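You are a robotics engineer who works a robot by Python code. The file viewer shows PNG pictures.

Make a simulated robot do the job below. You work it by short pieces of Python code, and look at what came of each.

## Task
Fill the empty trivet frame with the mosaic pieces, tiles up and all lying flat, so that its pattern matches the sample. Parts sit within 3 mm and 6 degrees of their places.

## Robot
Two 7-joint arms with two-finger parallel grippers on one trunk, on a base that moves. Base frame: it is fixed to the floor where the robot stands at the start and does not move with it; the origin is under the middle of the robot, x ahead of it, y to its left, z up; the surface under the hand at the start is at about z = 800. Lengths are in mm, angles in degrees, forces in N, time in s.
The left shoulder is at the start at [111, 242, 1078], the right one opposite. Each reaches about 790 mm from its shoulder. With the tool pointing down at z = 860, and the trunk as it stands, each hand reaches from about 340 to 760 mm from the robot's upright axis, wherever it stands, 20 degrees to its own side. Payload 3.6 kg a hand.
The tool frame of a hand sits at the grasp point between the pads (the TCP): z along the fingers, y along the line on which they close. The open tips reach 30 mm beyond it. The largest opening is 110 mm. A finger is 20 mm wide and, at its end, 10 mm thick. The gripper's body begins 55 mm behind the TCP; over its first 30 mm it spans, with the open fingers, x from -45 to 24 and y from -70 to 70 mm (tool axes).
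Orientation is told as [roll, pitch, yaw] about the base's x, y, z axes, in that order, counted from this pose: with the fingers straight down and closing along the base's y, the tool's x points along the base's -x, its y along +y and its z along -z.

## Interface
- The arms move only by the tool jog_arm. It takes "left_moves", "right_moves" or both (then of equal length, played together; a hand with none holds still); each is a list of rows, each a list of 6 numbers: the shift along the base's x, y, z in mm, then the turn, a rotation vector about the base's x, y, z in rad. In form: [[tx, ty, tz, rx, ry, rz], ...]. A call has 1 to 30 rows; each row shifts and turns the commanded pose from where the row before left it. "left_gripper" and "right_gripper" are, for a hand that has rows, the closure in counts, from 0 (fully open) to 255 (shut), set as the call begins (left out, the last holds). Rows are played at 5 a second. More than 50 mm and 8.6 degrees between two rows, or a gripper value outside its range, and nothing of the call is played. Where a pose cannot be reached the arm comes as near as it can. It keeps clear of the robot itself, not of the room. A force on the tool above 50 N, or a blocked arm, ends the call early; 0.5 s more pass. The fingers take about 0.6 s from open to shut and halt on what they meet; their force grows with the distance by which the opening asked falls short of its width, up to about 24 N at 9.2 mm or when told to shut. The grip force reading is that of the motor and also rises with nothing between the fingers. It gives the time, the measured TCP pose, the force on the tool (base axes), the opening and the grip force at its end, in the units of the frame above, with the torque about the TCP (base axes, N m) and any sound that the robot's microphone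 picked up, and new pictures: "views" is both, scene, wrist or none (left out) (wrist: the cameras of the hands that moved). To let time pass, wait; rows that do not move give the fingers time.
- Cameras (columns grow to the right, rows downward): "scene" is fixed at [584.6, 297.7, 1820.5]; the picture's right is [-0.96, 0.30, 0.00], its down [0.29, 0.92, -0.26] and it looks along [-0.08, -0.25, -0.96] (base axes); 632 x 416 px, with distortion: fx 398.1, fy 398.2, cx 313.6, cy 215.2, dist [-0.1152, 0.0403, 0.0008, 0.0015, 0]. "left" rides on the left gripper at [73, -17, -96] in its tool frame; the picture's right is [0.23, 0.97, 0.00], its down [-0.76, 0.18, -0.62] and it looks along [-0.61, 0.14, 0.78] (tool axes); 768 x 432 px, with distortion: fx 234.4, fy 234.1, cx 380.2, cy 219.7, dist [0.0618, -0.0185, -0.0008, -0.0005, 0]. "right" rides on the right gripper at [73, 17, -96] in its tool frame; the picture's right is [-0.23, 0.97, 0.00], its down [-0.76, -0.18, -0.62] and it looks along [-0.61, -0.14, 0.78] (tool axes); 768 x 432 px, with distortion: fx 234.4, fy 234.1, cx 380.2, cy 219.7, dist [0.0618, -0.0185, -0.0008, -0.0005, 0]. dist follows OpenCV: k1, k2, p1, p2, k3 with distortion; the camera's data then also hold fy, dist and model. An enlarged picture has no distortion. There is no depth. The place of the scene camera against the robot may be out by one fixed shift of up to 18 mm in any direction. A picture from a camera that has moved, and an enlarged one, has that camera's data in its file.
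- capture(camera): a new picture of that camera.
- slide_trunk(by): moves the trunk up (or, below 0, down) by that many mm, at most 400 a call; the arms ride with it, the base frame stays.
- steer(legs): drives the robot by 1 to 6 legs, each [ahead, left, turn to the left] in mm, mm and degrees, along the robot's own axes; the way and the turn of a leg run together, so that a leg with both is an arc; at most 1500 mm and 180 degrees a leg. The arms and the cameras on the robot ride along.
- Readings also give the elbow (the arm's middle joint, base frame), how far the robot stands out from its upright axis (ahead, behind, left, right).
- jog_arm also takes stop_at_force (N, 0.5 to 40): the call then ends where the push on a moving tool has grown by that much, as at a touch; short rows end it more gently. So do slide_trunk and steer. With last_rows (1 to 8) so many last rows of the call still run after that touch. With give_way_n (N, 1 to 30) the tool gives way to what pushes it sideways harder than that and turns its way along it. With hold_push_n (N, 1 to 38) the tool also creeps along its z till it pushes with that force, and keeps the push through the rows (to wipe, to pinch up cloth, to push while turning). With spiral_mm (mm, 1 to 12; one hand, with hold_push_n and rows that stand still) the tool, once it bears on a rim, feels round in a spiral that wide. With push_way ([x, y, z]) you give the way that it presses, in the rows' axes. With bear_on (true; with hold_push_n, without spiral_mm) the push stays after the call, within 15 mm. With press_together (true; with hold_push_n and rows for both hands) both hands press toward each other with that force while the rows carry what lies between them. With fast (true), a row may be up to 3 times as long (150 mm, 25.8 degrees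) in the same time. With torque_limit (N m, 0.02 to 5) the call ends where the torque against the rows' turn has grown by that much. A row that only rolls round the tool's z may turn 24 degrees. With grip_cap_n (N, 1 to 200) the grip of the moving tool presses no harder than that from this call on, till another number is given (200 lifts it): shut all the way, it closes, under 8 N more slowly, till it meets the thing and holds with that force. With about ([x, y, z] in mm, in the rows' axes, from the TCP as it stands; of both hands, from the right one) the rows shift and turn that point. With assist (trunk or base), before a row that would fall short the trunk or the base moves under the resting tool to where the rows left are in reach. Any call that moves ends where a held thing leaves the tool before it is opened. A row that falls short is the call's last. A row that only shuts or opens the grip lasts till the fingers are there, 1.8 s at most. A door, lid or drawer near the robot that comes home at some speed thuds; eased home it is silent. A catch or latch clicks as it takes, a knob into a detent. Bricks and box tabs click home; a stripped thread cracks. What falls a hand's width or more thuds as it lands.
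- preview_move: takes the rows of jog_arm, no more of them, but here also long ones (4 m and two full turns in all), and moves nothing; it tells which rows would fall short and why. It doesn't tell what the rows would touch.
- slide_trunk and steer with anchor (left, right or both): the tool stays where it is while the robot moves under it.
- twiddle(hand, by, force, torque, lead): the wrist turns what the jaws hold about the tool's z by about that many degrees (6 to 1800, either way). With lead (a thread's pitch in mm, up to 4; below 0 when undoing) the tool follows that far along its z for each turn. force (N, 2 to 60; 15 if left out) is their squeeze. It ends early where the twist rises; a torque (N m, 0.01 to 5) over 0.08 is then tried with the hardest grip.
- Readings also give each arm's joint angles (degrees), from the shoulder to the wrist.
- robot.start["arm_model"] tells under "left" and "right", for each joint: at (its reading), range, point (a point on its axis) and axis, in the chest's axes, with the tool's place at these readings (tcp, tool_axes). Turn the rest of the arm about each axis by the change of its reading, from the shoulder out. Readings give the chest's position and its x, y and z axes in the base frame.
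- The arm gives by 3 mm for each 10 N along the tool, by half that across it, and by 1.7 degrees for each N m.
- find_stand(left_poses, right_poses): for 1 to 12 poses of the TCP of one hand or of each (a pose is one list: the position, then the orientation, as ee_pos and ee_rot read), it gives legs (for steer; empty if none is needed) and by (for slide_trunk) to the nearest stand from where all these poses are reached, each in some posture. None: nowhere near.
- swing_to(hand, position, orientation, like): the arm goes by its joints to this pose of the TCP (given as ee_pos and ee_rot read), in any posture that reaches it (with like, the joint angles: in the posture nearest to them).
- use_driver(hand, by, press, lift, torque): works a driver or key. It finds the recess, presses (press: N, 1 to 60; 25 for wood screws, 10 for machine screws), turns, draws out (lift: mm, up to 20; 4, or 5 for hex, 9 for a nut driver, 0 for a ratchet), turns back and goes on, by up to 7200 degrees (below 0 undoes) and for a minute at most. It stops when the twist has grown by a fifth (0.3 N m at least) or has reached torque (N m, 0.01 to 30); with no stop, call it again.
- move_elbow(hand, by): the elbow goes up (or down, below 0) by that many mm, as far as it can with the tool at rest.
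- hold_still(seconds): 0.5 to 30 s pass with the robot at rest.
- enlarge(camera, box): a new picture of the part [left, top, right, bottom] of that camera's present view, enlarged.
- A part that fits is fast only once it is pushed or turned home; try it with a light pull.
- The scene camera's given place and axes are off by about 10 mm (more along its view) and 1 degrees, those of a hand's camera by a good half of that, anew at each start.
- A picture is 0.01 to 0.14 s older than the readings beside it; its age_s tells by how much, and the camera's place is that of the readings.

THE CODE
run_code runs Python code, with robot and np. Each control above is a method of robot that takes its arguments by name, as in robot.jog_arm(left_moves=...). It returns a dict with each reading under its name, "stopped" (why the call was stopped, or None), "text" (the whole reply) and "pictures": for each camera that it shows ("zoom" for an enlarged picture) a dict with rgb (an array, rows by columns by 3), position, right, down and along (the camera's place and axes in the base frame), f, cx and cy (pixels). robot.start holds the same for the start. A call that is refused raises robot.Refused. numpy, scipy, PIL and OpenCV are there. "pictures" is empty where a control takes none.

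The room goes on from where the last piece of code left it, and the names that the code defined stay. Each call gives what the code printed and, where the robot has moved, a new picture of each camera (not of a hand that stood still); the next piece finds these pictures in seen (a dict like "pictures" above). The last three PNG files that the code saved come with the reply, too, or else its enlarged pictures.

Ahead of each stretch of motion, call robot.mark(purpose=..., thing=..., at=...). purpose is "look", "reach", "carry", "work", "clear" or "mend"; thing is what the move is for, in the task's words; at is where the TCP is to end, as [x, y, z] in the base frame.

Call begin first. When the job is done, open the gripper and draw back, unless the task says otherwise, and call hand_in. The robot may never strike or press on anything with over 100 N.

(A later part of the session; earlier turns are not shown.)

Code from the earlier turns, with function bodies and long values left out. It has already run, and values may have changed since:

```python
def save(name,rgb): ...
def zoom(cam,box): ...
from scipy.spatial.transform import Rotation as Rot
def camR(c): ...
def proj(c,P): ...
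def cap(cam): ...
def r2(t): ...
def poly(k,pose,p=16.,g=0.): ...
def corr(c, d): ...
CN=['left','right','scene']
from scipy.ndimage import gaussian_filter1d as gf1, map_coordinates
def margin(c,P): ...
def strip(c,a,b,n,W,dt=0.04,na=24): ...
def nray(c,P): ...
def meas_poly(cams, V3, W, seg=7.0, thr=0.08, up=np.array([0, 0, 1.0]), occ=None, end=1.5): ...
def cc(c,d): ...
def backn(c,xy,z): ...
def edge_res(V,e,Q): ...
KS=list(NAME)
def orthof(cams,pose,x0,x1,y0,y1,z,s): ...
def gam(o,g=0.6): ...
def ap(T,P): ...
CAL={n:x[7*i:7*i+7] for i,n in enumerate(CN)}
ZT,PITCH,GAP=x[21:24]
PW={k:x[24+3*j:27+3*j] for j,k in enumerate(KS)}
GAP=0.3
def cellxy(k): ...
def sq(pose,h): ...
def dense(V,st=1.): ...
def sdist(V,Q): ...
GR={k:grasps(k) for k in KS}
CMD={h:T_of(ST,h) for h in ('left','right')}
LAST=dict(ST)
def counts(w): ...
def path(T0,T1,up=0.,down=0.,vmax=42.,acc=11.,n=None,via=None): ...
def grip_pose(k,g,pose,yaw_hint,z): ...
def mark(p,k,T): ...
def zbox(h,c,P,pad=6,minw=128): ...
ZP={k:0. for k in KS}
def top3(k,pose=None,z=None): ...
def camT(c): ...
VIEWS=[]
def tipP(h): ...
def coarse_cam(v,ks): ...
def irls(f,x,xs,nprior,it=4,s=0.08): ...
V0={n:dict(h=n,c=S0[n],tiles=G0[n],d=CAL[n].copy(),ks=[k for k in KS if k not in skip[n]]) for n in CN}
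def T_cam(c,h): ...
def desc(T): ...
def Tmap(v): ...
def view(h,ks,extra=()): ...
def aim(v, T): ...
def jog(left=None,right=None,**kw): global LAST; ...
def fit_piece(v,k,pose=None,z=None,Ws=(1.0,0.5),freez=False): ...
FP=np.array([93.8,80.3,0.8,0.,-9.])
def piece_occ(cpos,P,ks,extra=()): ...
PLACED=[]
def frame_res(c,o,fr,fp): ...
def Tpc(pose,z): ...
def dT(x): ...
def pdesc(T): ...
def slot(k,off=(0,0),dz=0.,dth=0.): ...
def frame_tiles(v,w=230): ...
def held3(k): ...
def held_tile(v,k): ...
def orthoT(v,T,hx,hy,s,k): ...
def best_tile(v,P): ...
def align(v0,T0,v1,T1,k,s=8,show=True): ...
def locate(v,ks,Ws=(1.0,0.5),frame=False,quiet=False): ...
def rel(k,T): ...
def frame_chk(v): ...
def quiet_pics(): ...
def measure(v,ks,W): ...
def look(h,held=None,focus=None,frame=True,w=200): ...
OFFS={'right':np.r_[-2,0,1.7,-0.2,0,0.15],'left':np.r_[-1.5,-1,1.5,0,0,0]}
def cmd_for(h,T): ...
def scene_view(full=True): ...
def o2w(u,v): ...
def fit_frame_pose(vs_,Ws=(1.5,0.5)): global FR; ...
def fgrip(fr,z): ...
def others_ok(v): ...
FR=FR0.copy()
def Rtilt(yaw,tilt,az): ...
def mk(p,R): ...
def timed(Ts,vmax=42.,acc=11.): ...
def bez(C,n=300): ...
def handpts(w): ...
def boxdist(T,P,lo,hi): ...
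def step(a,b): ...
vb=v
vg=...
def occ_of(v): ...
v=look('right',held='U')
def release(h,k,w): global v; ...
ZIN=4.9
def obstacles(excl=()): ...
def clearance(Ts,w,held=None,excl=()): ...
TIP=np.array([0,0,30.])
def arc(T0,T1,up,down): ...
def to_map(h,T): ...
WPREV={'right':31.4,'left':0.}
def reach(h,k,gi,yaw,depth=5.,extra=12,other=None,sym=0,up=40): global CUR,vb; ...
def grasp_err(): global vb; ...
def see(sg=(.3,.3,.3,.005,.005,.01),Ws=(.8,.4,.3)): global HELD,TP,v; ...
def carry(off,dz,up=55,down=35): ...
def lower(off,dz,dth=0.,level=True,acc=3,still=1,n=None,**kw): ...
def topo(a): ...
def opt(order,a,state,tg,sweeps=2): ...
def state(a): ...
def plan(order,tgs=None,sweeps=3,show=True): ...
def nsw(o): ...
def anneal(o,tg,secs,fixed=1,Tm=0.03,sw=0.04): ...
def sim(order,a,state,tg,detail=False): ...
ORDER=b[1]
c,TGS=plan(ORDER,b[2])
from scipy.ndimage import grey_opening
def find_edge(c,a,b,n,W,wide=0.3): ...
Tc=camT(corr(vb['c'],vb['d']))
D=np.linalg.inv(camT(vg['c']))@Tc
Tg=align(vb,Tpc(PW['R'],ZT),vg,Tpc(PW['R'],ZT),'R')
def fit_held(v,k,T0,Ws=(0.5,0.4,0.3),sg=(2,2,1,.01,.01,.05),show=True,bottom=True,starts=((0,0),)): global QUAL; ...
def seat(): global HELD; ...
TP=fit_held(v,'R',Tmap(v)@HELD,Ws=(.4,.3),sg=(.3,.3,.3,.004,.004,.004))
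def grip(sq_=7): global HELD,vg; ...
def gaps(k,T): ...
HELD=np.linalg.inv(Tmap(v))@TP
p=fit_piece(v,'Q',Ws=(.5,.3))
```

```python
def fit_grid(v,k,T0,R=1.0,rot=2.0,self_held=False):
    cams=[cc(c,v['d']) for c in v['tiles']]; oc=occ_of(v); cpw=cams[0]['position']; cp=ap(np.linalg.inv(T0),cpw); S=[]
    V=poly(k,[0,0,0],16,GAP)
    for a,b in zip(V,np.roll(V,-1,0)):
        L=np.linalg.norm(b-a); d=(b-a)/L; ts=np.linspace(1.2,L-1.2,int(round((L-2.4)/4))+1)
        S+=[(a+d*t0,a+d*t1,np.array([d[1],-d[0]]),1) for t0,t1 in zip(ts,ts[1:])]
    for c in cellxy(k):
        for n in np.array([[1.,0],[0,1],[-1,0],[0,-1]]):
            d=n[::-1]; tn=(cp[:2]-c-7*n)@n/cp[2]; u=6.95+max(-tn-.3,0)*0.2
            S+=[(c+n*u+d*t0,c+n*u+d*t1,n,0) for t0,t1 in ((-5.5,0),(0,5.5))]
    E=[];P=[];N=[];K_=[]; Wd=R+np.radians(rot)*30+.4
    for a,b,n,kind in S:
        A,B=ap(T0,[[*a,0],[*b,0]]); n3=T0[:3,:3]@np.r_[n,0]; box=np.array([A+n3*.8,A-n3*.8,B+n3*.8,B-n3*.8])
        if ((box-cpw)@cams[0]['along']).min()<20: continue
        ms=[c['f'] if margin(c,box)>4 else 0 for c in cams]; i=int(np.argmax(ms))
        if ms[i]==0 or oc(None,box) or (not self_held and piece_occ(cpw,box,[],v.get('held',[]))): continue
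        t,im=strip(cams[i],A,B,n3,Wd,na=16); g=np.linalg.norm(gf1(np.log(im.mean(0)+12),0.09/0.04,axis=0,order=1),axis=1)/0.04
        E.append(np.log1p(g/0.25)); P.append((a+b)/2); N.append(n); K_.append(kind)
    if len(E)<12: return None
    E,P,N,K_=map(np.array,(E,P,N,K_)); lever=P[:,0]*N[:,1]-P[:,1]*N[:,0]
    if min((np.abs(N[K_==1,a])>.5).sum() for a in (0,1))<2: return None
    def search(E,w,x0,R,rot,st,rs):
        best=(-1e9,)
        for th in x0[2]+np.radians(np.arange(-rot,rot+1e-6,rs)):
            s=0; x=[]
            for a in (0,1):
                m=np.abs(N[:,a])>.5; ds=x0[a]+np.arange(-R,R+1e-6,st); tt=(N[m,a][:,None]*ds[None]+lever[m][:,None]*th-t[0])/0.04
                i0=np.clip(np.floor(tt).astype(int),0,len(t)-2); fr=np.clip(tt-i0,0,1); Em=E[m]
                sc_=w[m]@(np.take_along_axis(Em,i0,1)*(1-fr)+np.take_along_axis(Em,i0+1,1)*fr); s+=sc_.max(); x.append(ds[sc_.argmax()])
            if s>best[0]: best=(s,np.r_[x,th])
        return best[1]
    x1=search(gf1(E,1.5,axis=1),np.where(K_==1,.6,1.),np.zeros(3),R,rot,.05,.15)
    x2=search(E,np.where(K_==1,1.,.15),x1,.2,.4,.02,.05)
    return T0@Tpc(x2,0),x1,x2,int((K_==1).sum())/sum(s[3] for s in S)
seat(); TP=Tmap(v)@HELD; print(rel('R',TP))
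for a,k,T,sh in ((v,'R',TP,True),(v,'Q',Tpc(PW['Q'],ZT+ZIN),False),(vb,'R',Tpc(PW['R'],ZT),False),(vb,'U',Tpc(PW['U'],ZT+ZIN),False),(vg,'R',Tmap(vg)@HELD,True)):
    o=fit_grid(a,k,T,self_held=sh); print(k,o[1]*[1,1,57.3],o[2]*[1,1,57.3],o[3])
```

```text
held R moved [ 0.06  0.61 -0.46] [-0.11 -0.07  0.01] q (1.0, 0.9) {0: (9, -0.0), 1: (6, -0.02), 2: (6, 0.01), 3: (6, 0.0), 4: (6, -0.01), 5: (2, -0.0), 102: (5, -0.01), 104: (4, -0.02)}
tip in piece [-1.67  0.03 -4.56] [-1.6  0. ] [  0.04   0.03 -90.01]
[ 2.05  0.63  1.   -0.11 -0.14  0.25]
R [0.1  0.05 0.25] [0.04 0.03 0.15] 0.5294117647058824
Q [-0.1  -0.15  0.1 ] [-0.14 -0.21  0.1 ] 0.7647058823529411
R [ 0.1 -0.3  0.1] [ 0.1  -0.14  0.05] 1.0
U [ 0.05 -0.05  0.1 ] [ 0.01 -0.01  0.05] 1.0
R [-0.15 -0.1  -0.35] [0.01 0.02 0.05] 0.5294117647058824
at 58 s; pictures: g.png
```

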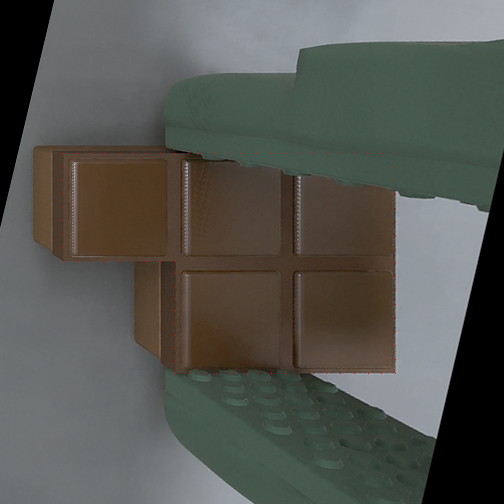

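```python
def fline(cpos,fr,fp,side,kind):
    a=fr[2]+side*np.pi/2; n=np.array([np.cos(a),np.sin(a)]); u=(cpos[:2]-fr[:2])@n; ho,hi,rho,zf,zb=fp
    if kind==0: c=np.array([ho-rho,ZT+zf-rho]); sg=1; ok=u<ho
    elif kind==1: c=np.array([hi+rho,ZT+zb+rho]); sg=-1; ok=(hi-u)/(cpos[2]-ZT)>0.17
    else: c=np.array([ho-rho,ZT-13.15+rho]); sg=1; ok=u>=ho
    tn=(c[0]-u)/(cpos[2]-c[1])
    return n,c[0]+sg*rho*np.sqrt(1+tn*tn),c[1],ok and abs(tn)<1.6
def meas_frame(v,W,seg=9.5):
    cams=[cc(c,v['d']) for c in v['tiles']]; oc=occ_of(v); out=[]; cp=cams[0]['position']
    for side in range(4):
        for kind in (0,1,2):
            n,u,z,ok=fline(cp,FR,FP,side,kind)
            if not ok or (kind==2 and v['h']=='scene'): continue
            n3=np.r_[n,0]; d=np.array([-n[1],n[0],0]); o=np.r_[FR[:2]+n*u,z]
            for t in list(np.arange(-76,75,seg))+([] if kind==1 else [-92,82.5]):
                A=o+d*t;B=o+d*(t+seg); box=np.array([A+n3*(W+1),A-n3*(W+1),B+n3*(W+1),B-n3*(W+1)])
                if ((box-cp)@cams[0]['along']).min()<20: continue
                ms=[c['f'] if margin(c,box)>1 else 0 for c in cams]; i=int(np.argmax(ms))
                if ms[i]==0 or oc(None,box) or piece_occ(cp,box,v.get('placed',[]),v.get('held',[])): continue
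                f=find_edge(cams[i],A,B,n3,W)
                if f and f[1]>0.15: out.append([side*3+kind,*nray(cams[i],(A+B)/2+n3*f[0]),f[0],f[1],i,t])
    return np.array(out).reshape(-1,7)
def look(h,held=None,focus=None,frame=True,w=200):
    c=cap(h); v=dict(h=h,c=c,tiles=[],T=T_cam(c,h),w=LAST[h+'_gripper_width'],cmd=CMD[h].copy(),q=LAST[h+'_joint angles'],d=CAL[h].copy(),placed=list(PLACED),t=LAST['t'])
    c2=corr(c,v['d']); oc=occ_of(v); H,W=c['rgb'].shape[:2]; hh=w*H/W
    def vis(P,rng):
        P=P[((P-c2['position'])@c2['along']>40)&(np.linalg.norm((P-c2['position'])[:,:2],axis=1)<rng)]
        if not len(P): return np.zeros((0,2))
        q=(P-c2['position'])@camR(c2).T; P=P[np.linalg.norm(q[:,:2],axis=1)/q[:,2]<2]
        P=P[np.array([not oc(None,p[None]) for p in P],bool)]; uv=proj(c2,P)
        return uv[(uv[:,0]>6)&(uv[:,0]<W-6)&(uv[:,1]>6)&(uv[:,1]<H-6)]
    U=[];ks=[]
    for k in KS:
        if k==held: continue
        P=dense(poly(k,PW[k]),6); uv=vis(np.c_[P,np.full(len(P),ZT+ZP[k])],220)
        if len(uv)>0.35*len(P): ks.append(k); U.append(uv)
    if frame:
        P=dense(sq(FR,88),5); U.append(vis(np.c_[P,np.full(len(P),ZT-2)],230))
    uv=np.concatenate(U+[np.zeros((0,2))]); G=np.stack(np.meshgrid(np.linspace(w/2,W-w/2,40),np.linspace(hh/2,H-hh/2,30)),-1).reshape(-1,2)
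    while len(uv)>2:
        ins=(np.abs(uv[None]-G[:,None])<[w/2-6,hh/2-6]).all(-1); i=ins.sum(1).argmax()
        if ins[i].sum()<4: break
        m=(uv[ins[i]].min(0)+uv[ins[i]].max(0))/2; m=np.clip(m,[w/2,hh/2],[W-w/2,H-hh/2])
        v['tiles'].append(zoom(h,[max(m[0]-w/2,0),max(m[1]-hh/2,0),min(m[0]+w/2,W),min(m[1]+hh/2,H)])); uv=uv[~ins[i]]
    v['ks']=ks; v['mat']=[k for k in ks if k not in PLACED]
    def seth():
        if held: T=Tmap(v)@HELD; V=poly(held,[0,0,0],16,0.); v['held']=[(ap(T,np.c_[V,np.zeros(len(V))])[:,:2],T[2,3])]
    if held: held_tile(v,held)
    if focus: v['tiles'].append(zbox(h,c2,np.r_[top3(focus),top3(focus)-[0,0,13]],pad=8))
    VIEWS.append(v); seth()
    if v['mat']: coarse_cam(v,v['mat']); locate(v,v['mat'],Ws=(1.2,),frame=frame,quiet=True)
    else: locate(v,[],Ws=(3,1.2),frame=True,quiet=True)
    seth(); locate(v,v['mat'],Ws=(0.7,0.4),frame=frame)
    print('  marks',''.join(ks),len(v['tiles']),'map-cam',desc(Tmap(v))-desc(v['T'])); quiet_pics()
    return v
VS=np.r_[[1.2]*3,[.002]*3]
def update_placed(v,R=1.0,minfrac=0.4,rng=130):
    cp=corr(v['c'],v['d'])['position']; s=''
    for j in PLACED:
        if v['h']!='scene' and (j not in v['ks'] or np.linalg.norm(PW[j][:2]-cp[:2])>rng): continue
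        o=fit_grid(v,j,Tpc(PW[j],ZT+ZIN),R=R)
        if o is None or o[3]<minfrac: continue
        PW[j]=np.r_[o[0][:2,3],np.arctan2(o[0][1,0],o[0][0,0])]; d=rel(j,o[0]); s+=' %s(%.2f,%.2f,%.1f%s)'%(j,d[0],d[1],d[5],' moved %.2f,%.2f'%tuple(o[2][:2]) if np.abs(o[2][:2]).max()>.2 else '')
    print('placed',s)
def see():
    global v,TP
    h,k=CUR['h'],CUR['k']; v=look(h,held=k); TP=Tmap(v)@HELD; o=fit_grid(v,k,TP,self_held=True); print('seat check',None if o is None else (o[2]*[1,1,57.3]).round(2))
    frame_chk(v); update_placed(v)
    print('AT',k,rel(k,TP),'tips over rest top',(ap(Tmap(v),[[x,y,30] for x in (-10,10) for y in (-v['w']/2-10,v['w']/2+10)])[:,2].min()-ZT-ZIN).round(2),'gaps',gaps(k,TP))
    save('f.png',orthoT(v,TP,45,45,6,k))
def release(h,k,w):
    global v
    mark('clear',k,Tmap(v)); r=jog(**{h:[[0.]*6],h+'_gripper':counts(w)})
    PW[k]=np.r_[TP[:2,3],np.radians(pdesc(TP)[5])]; ZP[k]=ZIN
    if k not in PLACED: PLACED.append(k)
    v=look(h,focus=k); frame_chk(v); update_placed(v,R=1.2); T=Tpc(PW[k],ZT+ZIN)
    T2=fit_held(v,k,T,Ws=(.3,.3),sg=(2,2,2,.03,.03,.05),bottom=False); print('LIES',k,rel(k,T),'free fit',rel(k,T2),gaps(k,T))
    cams=[cc(c,v['d']) for c in v['tiles']]; save('f.png',gam(orthof(cams,PW[k],-50,50,-50,50,ZT+ZIN,7),.75))
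lower((1.3,0.5),0.3,level=False,n=1,still=0)
```

```text
right t 58.5 n 1 cmd [448.06 111.05 852.83   0.08   0.04 -89.07] F [-0.5, 0.4, 0.3] w 30.9 grip 14.2
right n 88 med 0.018 tool [446.84 110.28 854.49  -0.26  -0.01 -88.96] -cmd [-1.22 -0.77  1.66 -0.34 -0.05  0.11]
  marks HQT 8 map-cam [-0.82 -0.52  1.68 -0.09  0.02 -0.06]
seat check [0.02 0.03 0.05]
frame {(0, 0): (12, 0.01), (0, 1): (13, -0.01), (1, 2): (13, -0.05), (2, 0): (5, -0.02)}
placed  Q(-0.46,0.97,-0.0 moved -0.04,0.51)
AT R [ 1.13  1.12  0.3  -0.3  -0.04 -0.41] tips over rest top -4.31 gaps {'Q': 0.3}
at 59 s; pictures: scene, f.png
```

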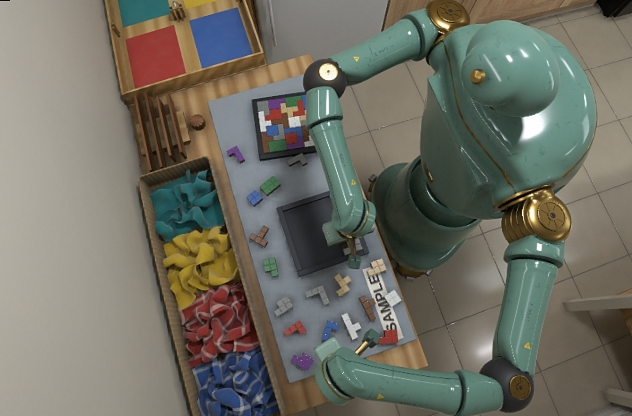

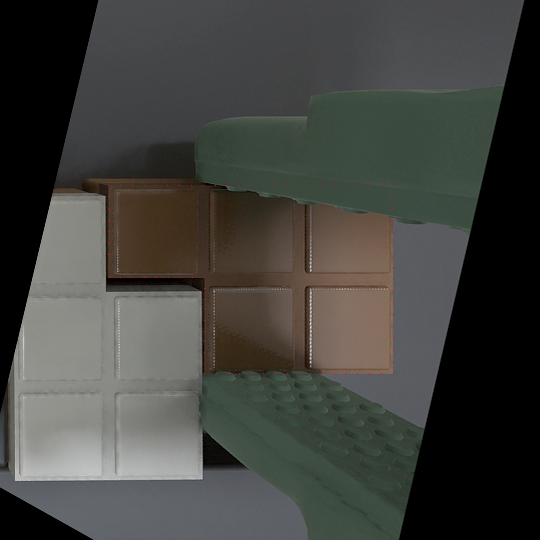

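```python
_mf=meas_frame
def meas_frame(v,W,seg=9.5):
    o=_mf(v,W); return o[o[:,0]%3!=2]
locate(v,v['mat'],Ws=(.7,.4),frame=True); c=cc(v['tiles'][0],v['d'])
for k,o in v['ob'].items():
    r=edge_res(poly(k,PW[k],16,GAP),o[:,0],backn(c,o[:,1:3],ZT)); print(k,{int(e):(int((o[:,0]==e).sum()),round(float(np.median(r[o[:,0]==e])),2)) for e in np.unique(o[:,0])})
update_placed(v); o=_mf(v,.8); print(o[o[:,0]==5,3])
cams=[cc(c,v['d']) for c in v['tiles']]; n,u,z,_=fline(c['position'],FR,FP,1,2); print(u,z,(c['position'][:2]-FR[:2])@n)
im=gam(orthof(cams,FR,-20,0,85,103,z,30)); im[::10,int((103-u)*30)]=(255,0,0)
save('f.png',np.hstack([im,gam(orthof(cams,PW['T'],-30,30,-30,30,ZT,10))]))
```

```text
right n 79 med 0.018 tool [446.87 109.94 854.38  -0.21  -0.04 -88.9 ] -cmd [-1.19 -1.11  1.55 -0.29 -0.08  0.17]
H {0: (2, 0.21), 1: (3, -0.01), 2: (5, 0.22), 3: (2, 0.04), 4: (6, 0.02), 5: (2, -0.05), 6: (2, 0.18), 7: (8, -0.02)}
T {0: (6, -0.01), 1: (3, -0.09), 5: (4, 0.02)}
placed  Q(-0.43,0.67,0.0 moved 0.03,-0.30)
[-0.26  -0.26  -0.261 -0.259 -0.26  -0.262 -0.261 -0.26  -0.542 -0.54  -0.544 -0.557]
93.964481534821 811.6084933915008 110.43782515912102
at 59 s; pictures: f.png
```

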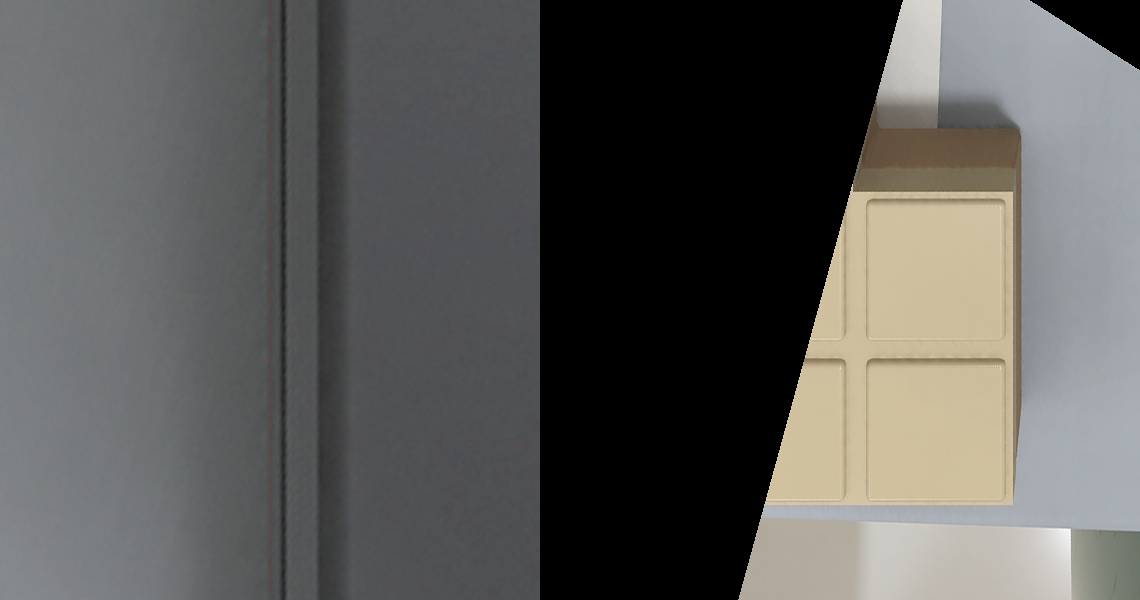

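```python
TP=Tmap(v)@HELD; print(rel('R',TP))
release('right','R',43.4)
def bundle2(views):
    global FR,FP
    ks=[k for k in KS if k not in PLACED]; fi={k:i for i,k in enumerate(ks)}; data=[]
    for w in views:
        late=w.get('t',0)>23
        use=[k for k in w['ks'] if k in fi and (late or k not in 'DEG')]
        ob={k:o for k,o in measure(w,use,0.5).items() if len(o)>3}; of=meas_frame(w,0.5) if late else np.zeros((0,7))
        if len(ob)+(len(of)>8)>=2: data.append((w,ob,of))
    ng=3*len(ks)+3+5+3
    def fv(g,d,w,ob,of):
        c=cc(w['tiles'][0],np.r_[d,g[-3+CN.index(w['h'])]]); wt=0.5 if (w['h']=='scene' or w['c']['position'][2]>1100) else 1
        return np.concatenate([edge_res(poly(k,g[3*fi[k]:3*fi[k]+3],16,GAP),o[:,0],backn(c,o[:,1:3],ZT))*wt for k,o in ob.items()]+[frame_res(c,of,g[-11:-8],g[-8:-3])*wt,(d-CAL[w['h']][:6])/VS*0.1])
    g=np.r_[np.concatenate([PW[k] for k in ks]),FR,FP,[CAL[n][6] for n in CN]]; g0=g.copy(); gs=np.r_[np.tile([1,1,.02],len(ks)+1),[.5]*5,[.002]*3]; D=[w['d'][:6].copy() for w,_,_ in data]
    for it in range(7):
        n=ng+6*len(data); Hs=np.zeros((n,n)); b=np.zeros(n); al=[]
        for i,dat in enumerate(data):
            r=fv(g,D[i],*dat); wgt=1/np.sqrt(1+(r/0.07)**2); wgt[-6:]=1; al.append(r)
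            cols=[3*fi[k]+a for k in dat[1] for a in range(3)]+list(range(ng-11,ng))
            J=np.array([(fv(g+np.eye(ng)[a]*gs[a]*1e-3,D[i],*dat)-r)*1e3 for a in cols]+[(fv(g,D[i]+np.eye(6)[a]*VS[a]*1e-3,*dat)-r)*1e3 for a in range(6)]).T*wgt[:,None]
            cols+=list(range(ng+6*i,ng+6*i+6)); Hs[np.ix_(cols,cols)]+=J.T@J; b[cols]+=J.T@(r*wgt)
        Hs[range(ng),range(ng)]+=0.04; b[:ng]+=0.04*(g-g0)/gs; s=np.linalg.solve(Hs,b); g=g-s[:ng]*gs
        for i in range(len(data)): D[i]=D[i]-s[ng+6*i:ng+6*i+6]*VS
    print(len(data),'views, med',np.median(np.abs(np.concatenate(al))))
    for k in ks: PW[k]=g[3*fi[k]:3*fi[k]+3]; print(k,((g-g0)[3*fi[k]:3*fi[k]+3]*[1,1,57.3]).round(2),end=' ')
    FR,FP=g[-11:-8],g[-8:-3]; print('\nframe',(g-g0)[-11:-8]*[1,1,57.3],FP,'f',g[-3:]*1000)
    for n,x in zip(CN,g[-3:]): CAL[n][6]=x
    for (w,_,_),d in zip(data,D): w['d']=np.r_[d,CAL[w['h']][6]]
bundle2(list(V0.values())+[w for w in VIEWS if 'ob' in w])
locate(v,v['mat'],Ws=(.7,.4),frame=True); update_placed(v)
```

```text
[ 1.16  0.81  0.19 -0.25 -0.07 -0.35]
right t 59.2 n 1 cmd [448.06 111.05 852.83   0.08   0.04 -89.07] F [-0.1, -0.7, -0.9] w 43.9 grip 0.3
NOTE None {'left_mean force': [0.26, -0.28, 0.09], 'right_mean force': [-0.03, 0.03, 0.07]}
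right n 83 med 0.023 tool [446.99 110.32 854.11  -0.23   0.03 -88.88] -cmd [-1.07 -0.73  1.28 -0.31 -0.01  0.19]
  marks HQRT 8 map-cam [-0.75 -0.93  1.54 -0.03 -0.03 -0.01]
frame {(0, 0): (11, 0.01), (0, 1): (13, 0.01), (2, 0): (6, -0.09), (2, 1): (2, 0.06)}
placed  Q(-0.07,0.65,-0.0 moved 0.36,-0.02) R(1.18,1.14,-0.3 moved 0.02,0.33)
held R moved [0.04 0.02 0.01] [-0.44 -0.1   0.12] q (0.98, 0.3) {0: (12, -0.0), 1: (7, -0.02), 2: (6, 0.01), 3: (6, -0.0), 4: (6, -0.01), 5: (12, 0.0)}
LIES R [ 1.18  1.14  0.   -0.    0.   -0.3 ] free fit [ 1.22  1.16  0.01 -0.44 -0.11 -0.18] {'Q': -0.0}
22 views, med 0.019302927770696865
A [ 0.13  0.   -0.04] B [ 0.11 -0.05  0.  ] C [ 0.07 -0.02 -0.06] D [0. 0. 0.] E [0. 0. 0.] F [ 0.13 -0.05 -0.05] G [-0.05  0.14 -0.05] H [ 0.02 -0.01 -0.02] I [ 0.09 -0.06 -0.02] J [0.03 0.09 0.01] K [ 0.1  -0.05 -0.01] L [ 0.09 -0.04  0.01] M [0.09 0.02 0.01] N [ 0.07 -0.01 -0.  ] O [0.06 0.01 0.01] P [ 0.11 -0.01  0.  ] S [ 0.09  0.   -0.  ] T [ 0.12 -0.   -0.03] 
frame [ 0.202  0.023 -0.028] [93.867 80.181  0.952  0.842 -8.095] f [ 0.243  0.36  -1.434]
right n 83 med 0.013 tool [447.3  110.28 854.27  -0.21   0.1  -88.91] -cmd [-0.76 -0.77  1.44 -0.29  0.06  0.16]
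placed  Q(-0.08,0.47,0.0 moved 0.23,-0.12) R(1.22,0.96,-0.2 moved 0.26,-0.13)
at 59 s; pictures: scene, right, f.png
```

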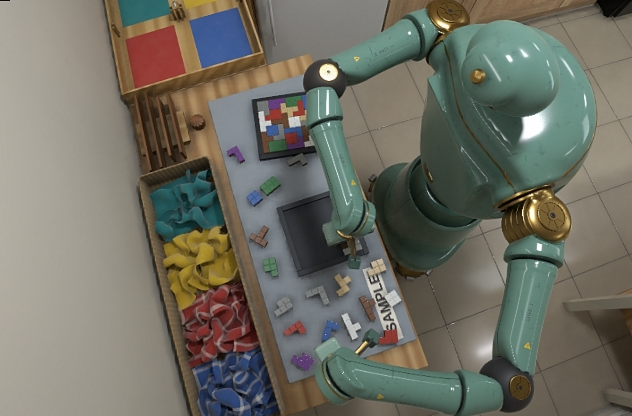

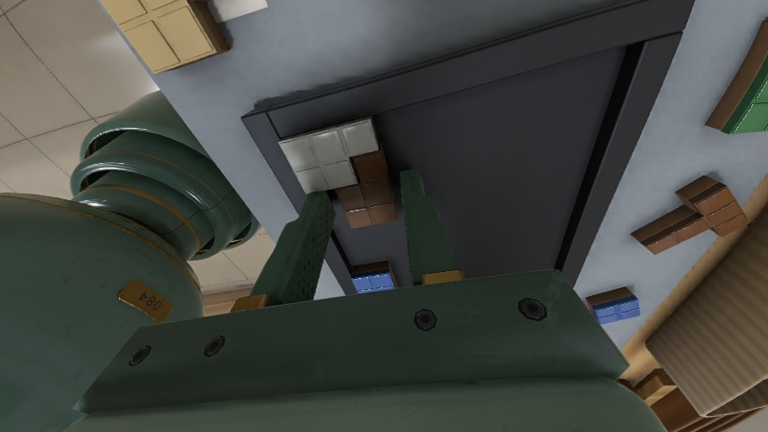

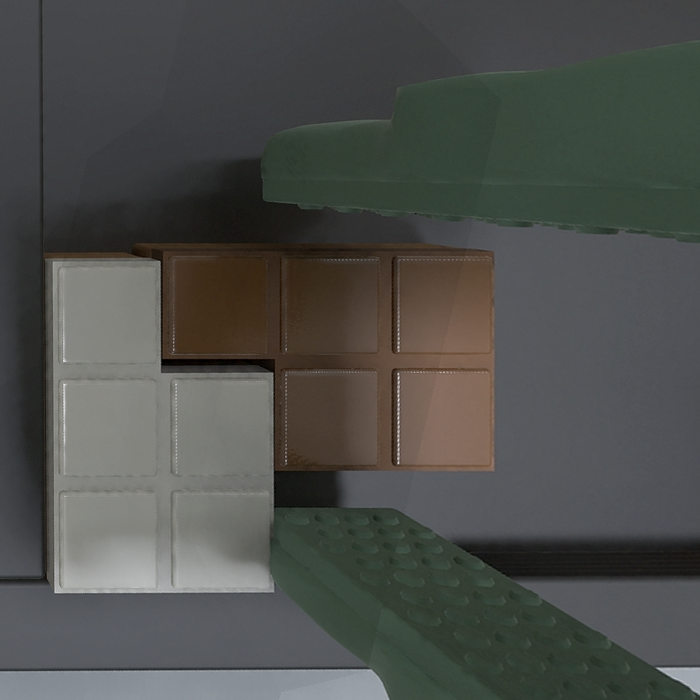

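```python
GR['S'][0]['g']=np.array([6.4,-12.5])
def wait_rows(h,k,gi,yaw,dz=35):
    T=grip_pose(k,GR[k][gi],PW[k],yaw,ZT+30+dz); Ts=arc(CMD[h],cmd_for(h,T),40,10); cl=clearance([to_map(h,T) for T in Ts[12::3]],LAST[h+'_gripper_width']); print(cl); assert cl[0]>2.4
    return timed(Ts)
e=reach('left','S',0,-86,depth=4.8,other={'right':wait_rows('right','J',2,-77)},up=0); WPREV['right']=0
```

```text
(1.4, 'Q')
Traceback (most recent call last):
  File "code69", line 6, in <module>
    e=reach('left','S',0,-86,depth=4.8,other={'right':wait_rows('right','J',2,-77)},up=0); WPREV['right']=0
                                                      ~~~~~~~~~^^^^^^^^^^^^^^^^^^^
  File "code69", line 4, in wait_rows
    T=grip_pose(k,GR[k][gi],PW[k],yaw,ZT+30+dz); Ts=arc(CMD[h],cmd_for(h,T),40,10); cl=clearance([to_map(h,T) for T in Ts[12::3]],LAST[h+'_gripper_width']); print(cl); assert cl[0]>2.4
                                                                                                                                                                               ^^^^^^^^^
AssertionError
at 59 s; pictures: none, as the robot has not moved
```

```python
def wait_rows(h,k,gi,yaw,dz=35):
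    T=grip_pose(k,GR[k][gi],PW[k],yaw,ZT+30+dz); Ts=arc(CMD[h],cmd_for(h,T),50,10); w=LAST[h+'_gripper_width']
    cl=clearance([to_map(h,T) for T in Ts[12::3]],w); c0=clearance([to_map(h,Ts[0])],w); print(c0,cl); assert cl[0]>min(2.4,c0[0]-.2)
    return timed(Ts)
e=reach('left','S',0,-86,depth=4.8,other={'right':wait_rows('right','J',2,-77)},up=0); WPREV['right']=0
vs=scene_view(False); F0=FR.copy(); fit_frame_pose([vs],Ws=(.7,.4)); print((FR-F0)*[1,1,57.3]); FR=F0; frame_chk(vb); quiet_pics()
```

```text
(-0.5, 'Q') (2.9, 'Q')
opening 59.4 split False clearance (5.9, 'S')
left t 63.1 n 17 cmd [560.26 213.44 847.35  -0.1    0.1  -85.78] F [0.3, 1.0, 0.6] w 59.8 grip 0.2
right t 63.1 n 17 cmd [ 649.05 -191.98  887.15    0.15   -0.05  -76.72] F [-0.8, 0.0, 0.1] w 43.8 grip 0.0
left n 154 med 0.017 tool [559.49 211.22 849.26   0.04   0.31 -85.88] -cmd [-0.77 -2.22  1.91  0.14  0.21 -0.1 ]
  marks CMPQST 7 map-cam [-0.41 -0.97  1.56 -0.04  0.05 -0.11]
grasp error (tool axes, +z deeper) [-1.99 -0.28 -0.21  0.04  0.31 -0.05]
frame [494.75  73.41] 1.46 med 0.028 [[6, 7, 9, 10]]
[-0.185 -0.02   0.027]
frame {(0, 0): (1, -0.01), (0, 1): (1, 0.02), (2, 0): (3, -0.0)}
at 63 s; pictures: scene, right, left
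```

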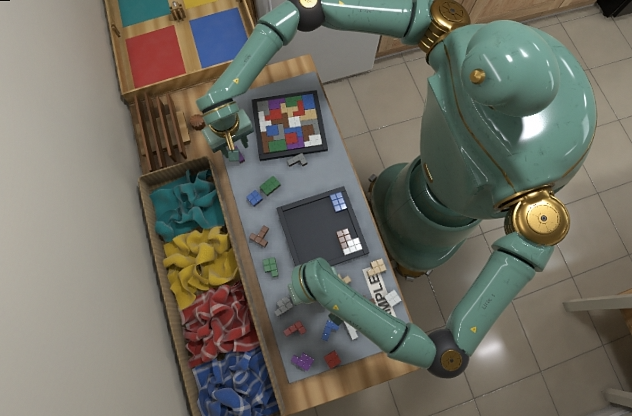

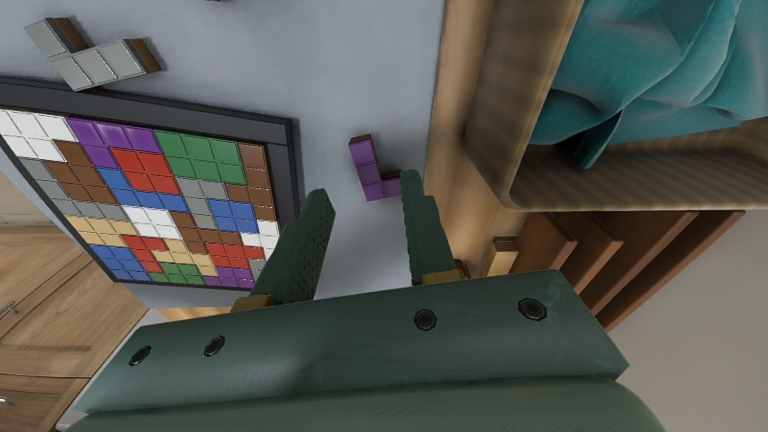

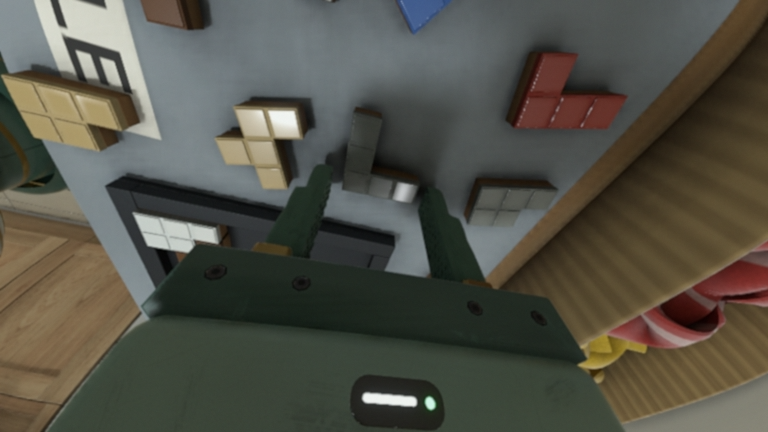

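```python
OFFS['left']=np.r_[-0.8,-0.8,1.8,0.1,0.05,-0.05]
grip(); carry((0.65,-1.0),16.5)
```

```text
left t 63.9 n 1 cmd [560.26 213.44 847.35  -0.1    0.1  -85.78] F [0.8, 0.4, 0.5] w 46.9 grip 15.0
NOTE None {'left_mean force': [-0.16, -0.03, 0.06], 'right_mean force': [-0.07, 0.09, 0.16]}
held S moved [-0.2  -0.12 -0.11] [0.03 0.32 0.07] q (1.0, 0.9) {0: (16, -0.02), 2: (11, -0.01), 3: (7, 0.01), 4: (6, 0.01), 5: (11, 0.02), 102: (10, -0.03), 104: (5, -0.01)}
tip in piece [  6.6  -14.38  -4.58] [  6.4 -12.5] [  0.03  -0.17 -90.07]
clearance (3.8, 'R')
left t 66.3 n 10 cmd [440.46  75.06 868.87  -0.07  -0.22 -88.6 ] F [-0.2, -0.3, 0.4] w 46.9 grip 14.9
left n 89 med 0.033 tool [439.55  73.44 871.45   0.1    0.03 -88.55] -cmd [-0.91 -1.62  2.58  0.17  0.25  0.05]
  marks OQRU 8 map-cam [-0.93 -0.57  1.83 -0.05  0.04 -0.02]
seat check [-0.02 -0.02 -0.05]
frame {(0, 0): (17, -0.07), (0, 1): (16, 0.03), (1, 0): (11, 0.01), (2, 0): (8, -0.01), (3, 1): (3, 0.03)}
placed  Q(0.03,0.55,0.1) R(1.18,0.94,-0.2)
AT S [ 0.41 -1.79 17.33  0.07  0.19  0.09] tips over rest top 12.67 gaps {'Q': 2.9, 'R': 1.34, 'near': 0.75}
at 66 s; pictures: scene, left, g.png, f.png
```

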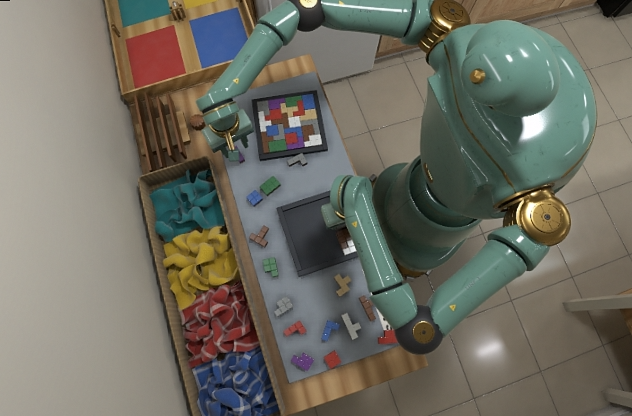

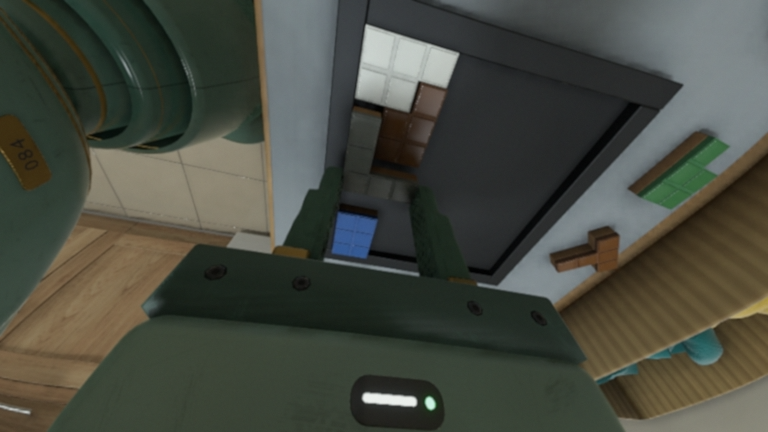

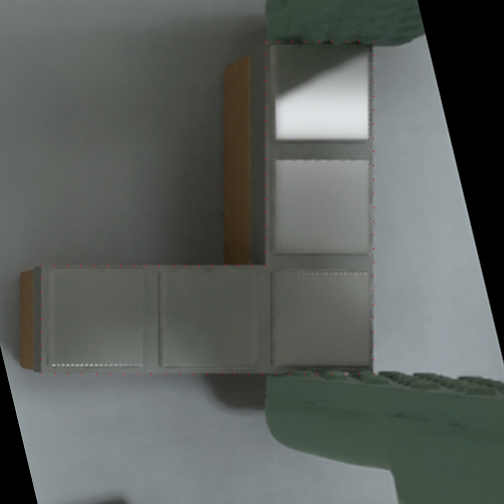

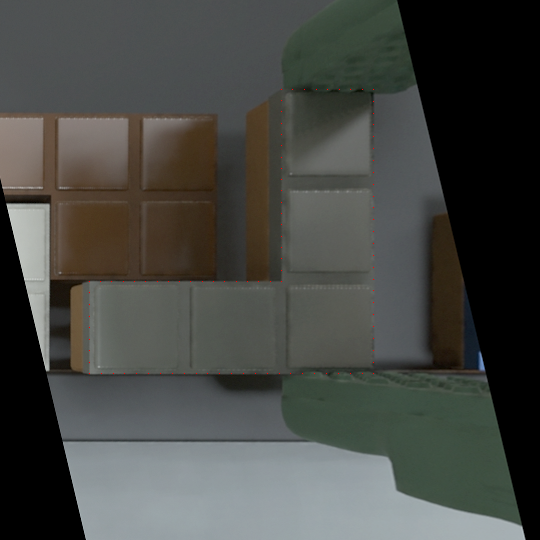

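```python
def insert(entry,final,dz,dth=0.,zs=7.5,force=5):
    h,k=CUR['h'],CUR['k']; cur=rel(k,TP); z0=cur[2]
    n=int(np.ceil((z0-dz)/3.0))+1; u=np.linspace(0,1,n+1)[1:]; zz=z0+(dz-z0)*(0.45*(3*u**2-2*u**3)+0.55*np.sin(u*np.pi/2))
    C0=CMD[h]; rows=[]
    for z in zz:
        f=np.clip((zs-z)/max(zs-dz,1e-3),0,1)**1.5; off=np.array(entry)*(1-f)+np.array(final)*f
        C1=aim(v,slot(k,off,z,np.radians(dth))@np.linalg.inv(HELD)); rows.append(step(C0,C1)); C0=C1
    r=jog(**{h:rows},stop_at_force=force)
    if r['stopped']: CMD[h]=cmd_for(h,T_cam(cap(h),h))
    see()
insert((0.7,-1.3),(-0.1,0.8),1.2)
```

```text
left t 67.9 n 7 cmd [439.77  77.66 852.78  -0.14  -0.41 -88.69] F [-0.1, 0.0, -0.1] w 46.9 grip 14.7
left n 53 med 0.018 tool [438.98  75.46 854.6   -0.12  -0.54 -88.55] -cmd [-0.79 -2.2   1.82  0.02 -0.13  0.14]
  marks QRU 8 map-cam [-0.14 -0.22  1.61  0.07 -0.1  -0.12]
seat check [0.02 0.03 0.05]
frame {(0, 0): (15, -0.03), (0, 1): (15, 0.02), (1, 0): (8, -0.0), (2, 0): (7, 0.0)}
placed  Q(-0.12,0.62,0.0) R(1.03,1.03,-0.2)
AT S [ 0.14  0.13  0.35 -0.15 -0.38  0.09] tips over rest top -4.48 gaps {'Q': 1.08, 'R': 1.33, 'near': 0.53}
at 68 s; pictures: scene, left, f.png
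```

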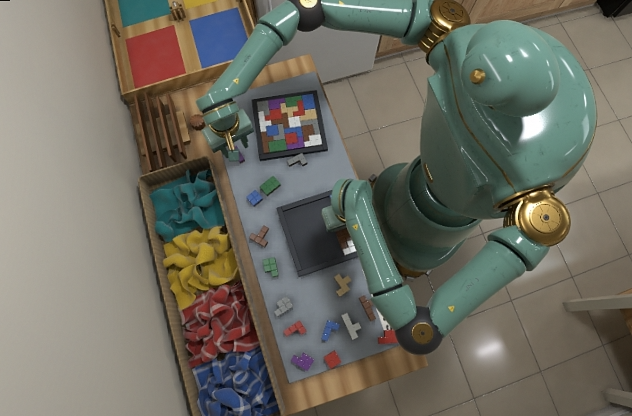

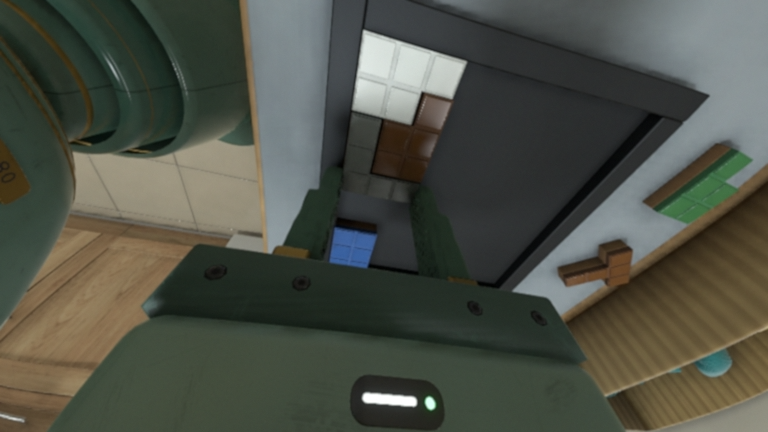

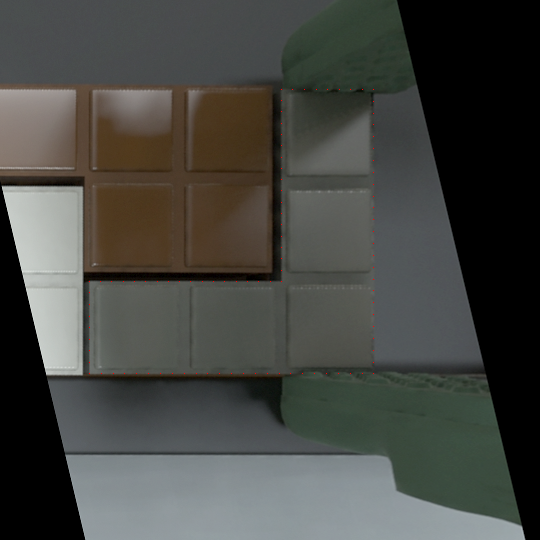

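```python
lower((-0.1,0.65),0.8,level=False,n=1,still=0)
d=rel('S',TP)
if abs(d[0])<.5 and 0.4<d[1]<1.3: release('left','S',55.4)
```

```text
left t 68.4 n 1 cmd [439.5   78.16 853.22  -0.14  -0.42 -88.79] F [0.1, -1.0, -0.2] w 46.9 grip 14.8
left n 52 med 0.025 tool [438.82  76.6  854.92  -0.14  -0.63 -88.56] -cmd [-0.68 -1.56  1.7   0.   -0.21  0.23]
  marks QRU 7 map-cam [-0.11 -0.51  0.66  0.08 -0.08 -0.06]
seat check [ 0.02 -0.01  0.1 ]
frame {(0, 0): (15, -0.02), (0, 1): (13, 0.03), (1, 0): (9, -0.01), (2, 0): (6, 0.01)}
placed  Q(-0.17,0.71,-0.1) R(0.98,1.14,-0.2)
AT S [ 0.05  1.27  0.66 -0.18 -0.46  0.09] tips over rest top -4.22 gaps {'Q': 0.04, 'R': 0.37, 'near': 0.45}
left t 69.2 n 1 cmd [439.5   78.16 853.22  -0.14  -0.42 -88.79] F [0.7, -0.4, -0.8] w 54.6 grip 0.1
NOTE None {'left_mean force': [0.07, -0.17, 0.08], 'right_mean force': [0.07, -0.06, -0.1]}
left n 51 med 0.016 tool [438.84  75.81 854.97  -0.12  -0.47 -89.05] -cmd [-0.66 -2.35  1.75  0.02 -0.05 -0.26]
  marks QRSU 7 map-cam [ 0.51 -1.24  0.47  0.02 -0.09  0.01]
frame {(0, 0): (15, -0.02), (0, 1): (16, 0.02), (1, 0): (9, -0.0), (2, 0): (3, 0.01)}
placed  Q(-0.12,0.61,-0.1) R(1.07,1.01,-0.2) S(0.13,1.21,-0.3)
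held S moved [-0.05  0.12  0.36] [ 0.6   0.31 -0.14] q (0.93, 0.3) {0: (11, 0.01), 1: (5, 0.01), 2: (12, 0.0), 3: (12, -0.01), 4: (6, -0.01), 5: (13, -0.02)}
LIES S [ 0.13  1.21  0.   -0.    0.   -0.26] free fit [ 0.08  1.33  0.36  0.6   0.32 -0.4 ] {'Q': -0.08, 'R': 0.42, 'near': 0.48}
at 69 s; pictures: scene, left, f.png
```

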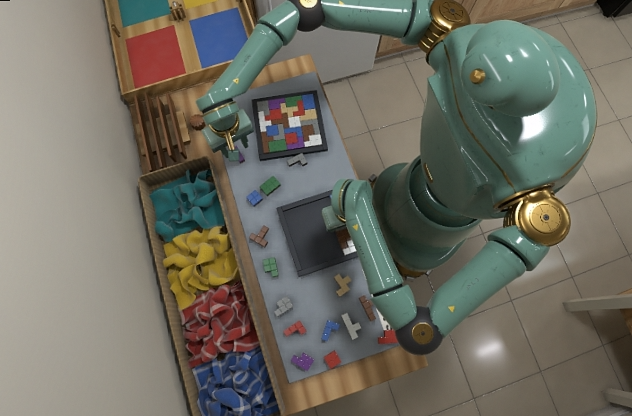

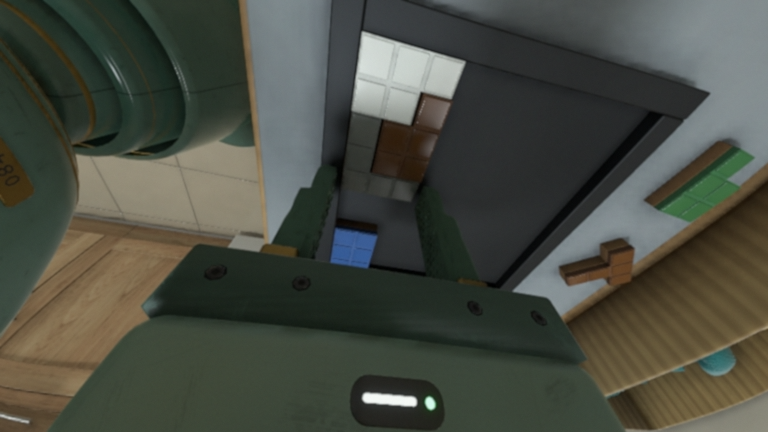

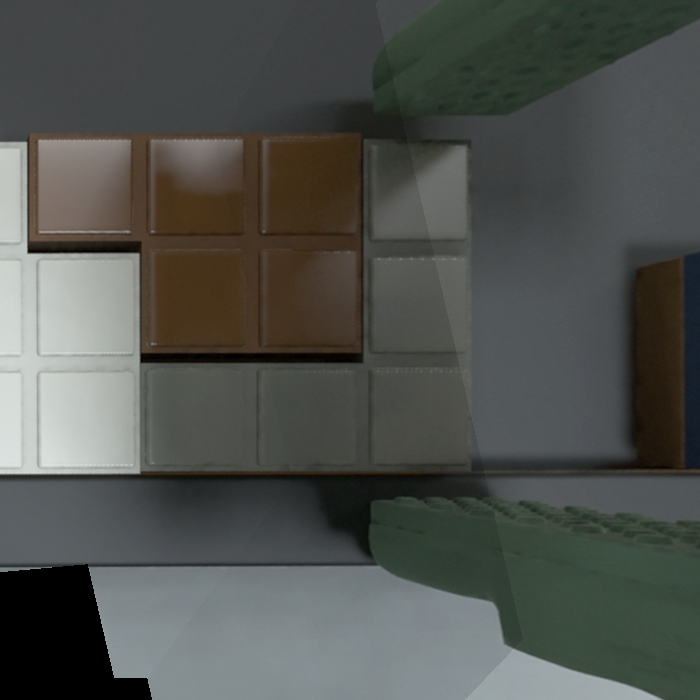

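```python
def replan(fixed=1,secs=0):
    global ORDER,TGS
    ORDER=''.join(k for k in ORDER if k not in PLACED)
    if secs: b=anneal(ORDER,TGS,secs,fixed=fixed,Tm=0.006,sw=0.08); ORDER,TGS=b[1],b[2]
    c,TGS=plan(ORDER,TGS)
replan()
for gi,y in ((0,-82),(1,8)): print(clearance([grip_pose('A',GR['A'][gi],PW['A'],y,ZT+25)],max(55.4,GR['A'][gi]['w']+12),excl='A'))
def reach(h,k,gi,yaw,depth=5.,extra=12,other=None,sym=0,up=45):
    global CUR,vb
    PW[k]=PW[k]+[0,0,np.radians(sym)]
    g=GR[k][gi]; TG=grip_pose(k,g,PW[k],yaw,ZT+30-depth); CUR=dict(h=h,k=k,g=g,TG=TG)
    w=g['w']+extra; w1=max(w,WPREV[h]+7.5); T1=cmd_for(h,TG); split=False; w0=LAST[h+'_gripper_width']
    c0=clearance([to_map(h,CMD[h])],w0)
    if WPREV[h] and w1>w0+1 and min(clearance([to_map(h,CMD[h])],x)[0] for x in np.linspace(w0,w1,8))<min(c0[0]-.1,0.4): w1=w0; split=True
    if w1>w and clearance([TG],w1,excl=[k])[0]<3.5: split=True
    if split: T1=T1.copy(); T1[2,3]+=22
    Ts=arc(CMD[h],T1,up,50 if not split else 25); cl=clearance([to_map(h,T) for T in Ts[12::3]],w1); print('opening',w1,'split',split,'clearance',c0,cl); assert cl[0]>min(2.4,max(c0[0],0.5))
    kw={h:timed(Ts)}
    if other: kw.update(other)
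    pv=robot.preview_move(**{a+'_moves':list(b)+[[0.]*6]*(max(map(len,kw.values()))-len(b)) for a,b in kw.items()})['text']; assert 'every row' in pv,pv
    mark('reach',k,TG); r=jog(**kw,**({h+'_gripper':counts(w1)} if abs(w1-w0)>2 else {})); assert not r['stopped']
    WPREV[h]=0.
    if split:
        assert clearance([TG],w,excl=[k])[0]>2
        r=jog(**{h:path(CMD[h],cmd_for(h,TG),acc=4),h+'_gripper':counts(w)}); assert not r['stopped']
    return grasp_err()
```

```text
AJDEGBCTPIFOMHKNL 0.45 0.4 A(0.4,-1.6|c 2.5,2.5) J(-1.2,0.4|c 2.0,2.5) D(0.8,0.4|c 1.1,1.3) E(-1.2,-1.0|c 2.7,1.7) G(-0.4,0.8|c 1.9,1.2) B(0.4,1.2|c 0.9,1.8) C(0.4,-0.6|c 2.5,0.9) T(-0.4,1.0|c 2.5,1.3) P(-1.0,1.6|c 2.5,3.0) I(1.0,-0.4|c 2.6,2.5) F(1.0,-1.0|c 2.7,1.1) O(-1.0,-0.4|c 1.1,1.3) M(-1.6,-1.0|c 1.3,1.4) H(1.2,-1.2|c 1.0,1.1) K(1.4,1.0|c 1.2,2.7) N(0.0,-1.0|c 0.9,1.7) L(0.0,0.0|c 1.1,1.2)
(3.1, 'N')
(14.8, 'M')
at 69 s; pictures: none, as the robot has not moved
```

```python
WPREV['left']=46.9
e=reach('left','A',0,-82,depth=4.6)
```

```text
opening 54.4 split False clearance (0.2, 'rail') (3.6, 'N')
left t 71.8 n 10 cmd [441.96 284.95 847.45  -0.1   -0.05 -82.17] F [0.2, -0.3, 0.3] w 54.6 grip 0.1
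left n 175 med 0.029 tool [440.8  282.98 849.45  -0.08  -0.15 -82.1 ] -cmd [-1.16 -1.97  2.    0.02 -0.1   0.07]
  marks ABFIKLN 7 map-cam [-0.11 -2.25  1.6  -0.12  0.06 -0.07]
grasp error (tool axes, +z deeper) [-1.16 -0.44 -0.2  -0.08 -0.15  0.12]
at 72 s; pictures: scene, left
```

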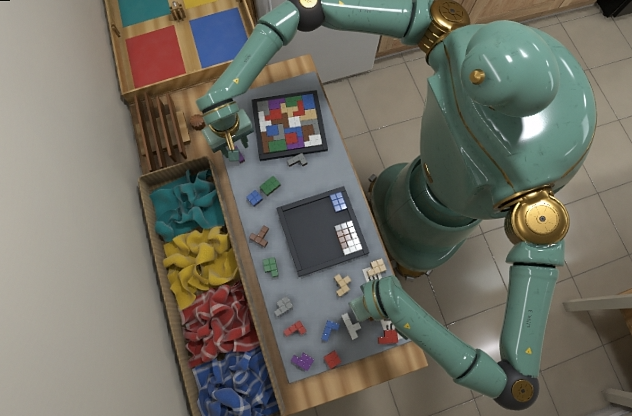

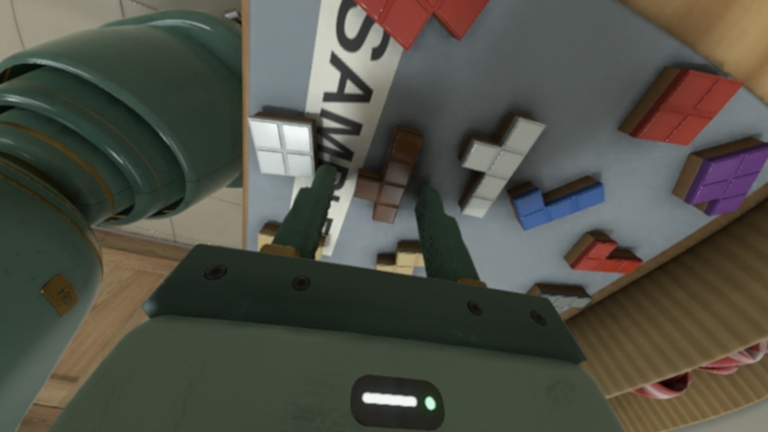

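```python
OFFS['left']=np.r_[-0.9,-1.5,1.9,0.05,0.0,0.0]
grip(); carry((-1.3,-1.6),12)
```

```text
left t 72.4 n 1 cmd [441.96 284.95 847.45  -0.1   -0.05 -82.17] F [0.9, -0.2, 0.4] w 30.6 grip 14.2
NOTE None {'left_mean force': [0.14, -0.17, 0.38], 'right_mean force': [-0.15, 0.01, -0.05]}
held A moved [-0.27 -0.2   0.02] [-0.04  0.12 -0.17] q (0.98, 0.9) {0: (5, -0.02), 1: (4, -0.01), 2: (6, 0.0), 3: (14, -0.01), 4: (1, 0.07), 5: (9, -0.0), 6: (5, -0.03), 104: (4, 0.04), 106: (5, -0.04)}
tip in piece [-4.49 -7.47 -4.59] [-4.8 -6.5] [ -0.06  -0.19 -89.83]
clearance (4.3, 'rail')
left t 74.9 n 10 cmd [557.79 113.85 864.26  -0.1   -0.19 -88.41] F [0.4, -0.5, -0.6] w 30.9 grip 14.4
left n 67 med 0.024 tool [557.03 111.81 866.71   0.06  -0.09 -88.26] -cmd [-0.76 -2.04  2.45  0.16  0.1   0.15]
  marks COQRS 7 map-cam [ 0.32 -1.48  1.75 -0.07 -0.02 -0.07]
seat check [-0.04 -0.04 -0.  ]
frame {(0, 0): (4, 0.01), (0, 1): (4, 0.04), (2, 0): (12, -0.0)}
placed  Q(-0.16,0.56,0.0) R(1.05,0.92,-0.1)
AT A [-1.24 -2.08 12.56  0.11  0.1   0.15] tips over rest top 7.91 gaps {'far': 1.62, 'left': 2.47}
at 75 s; pictures: scene, left, g.png, f.png
```

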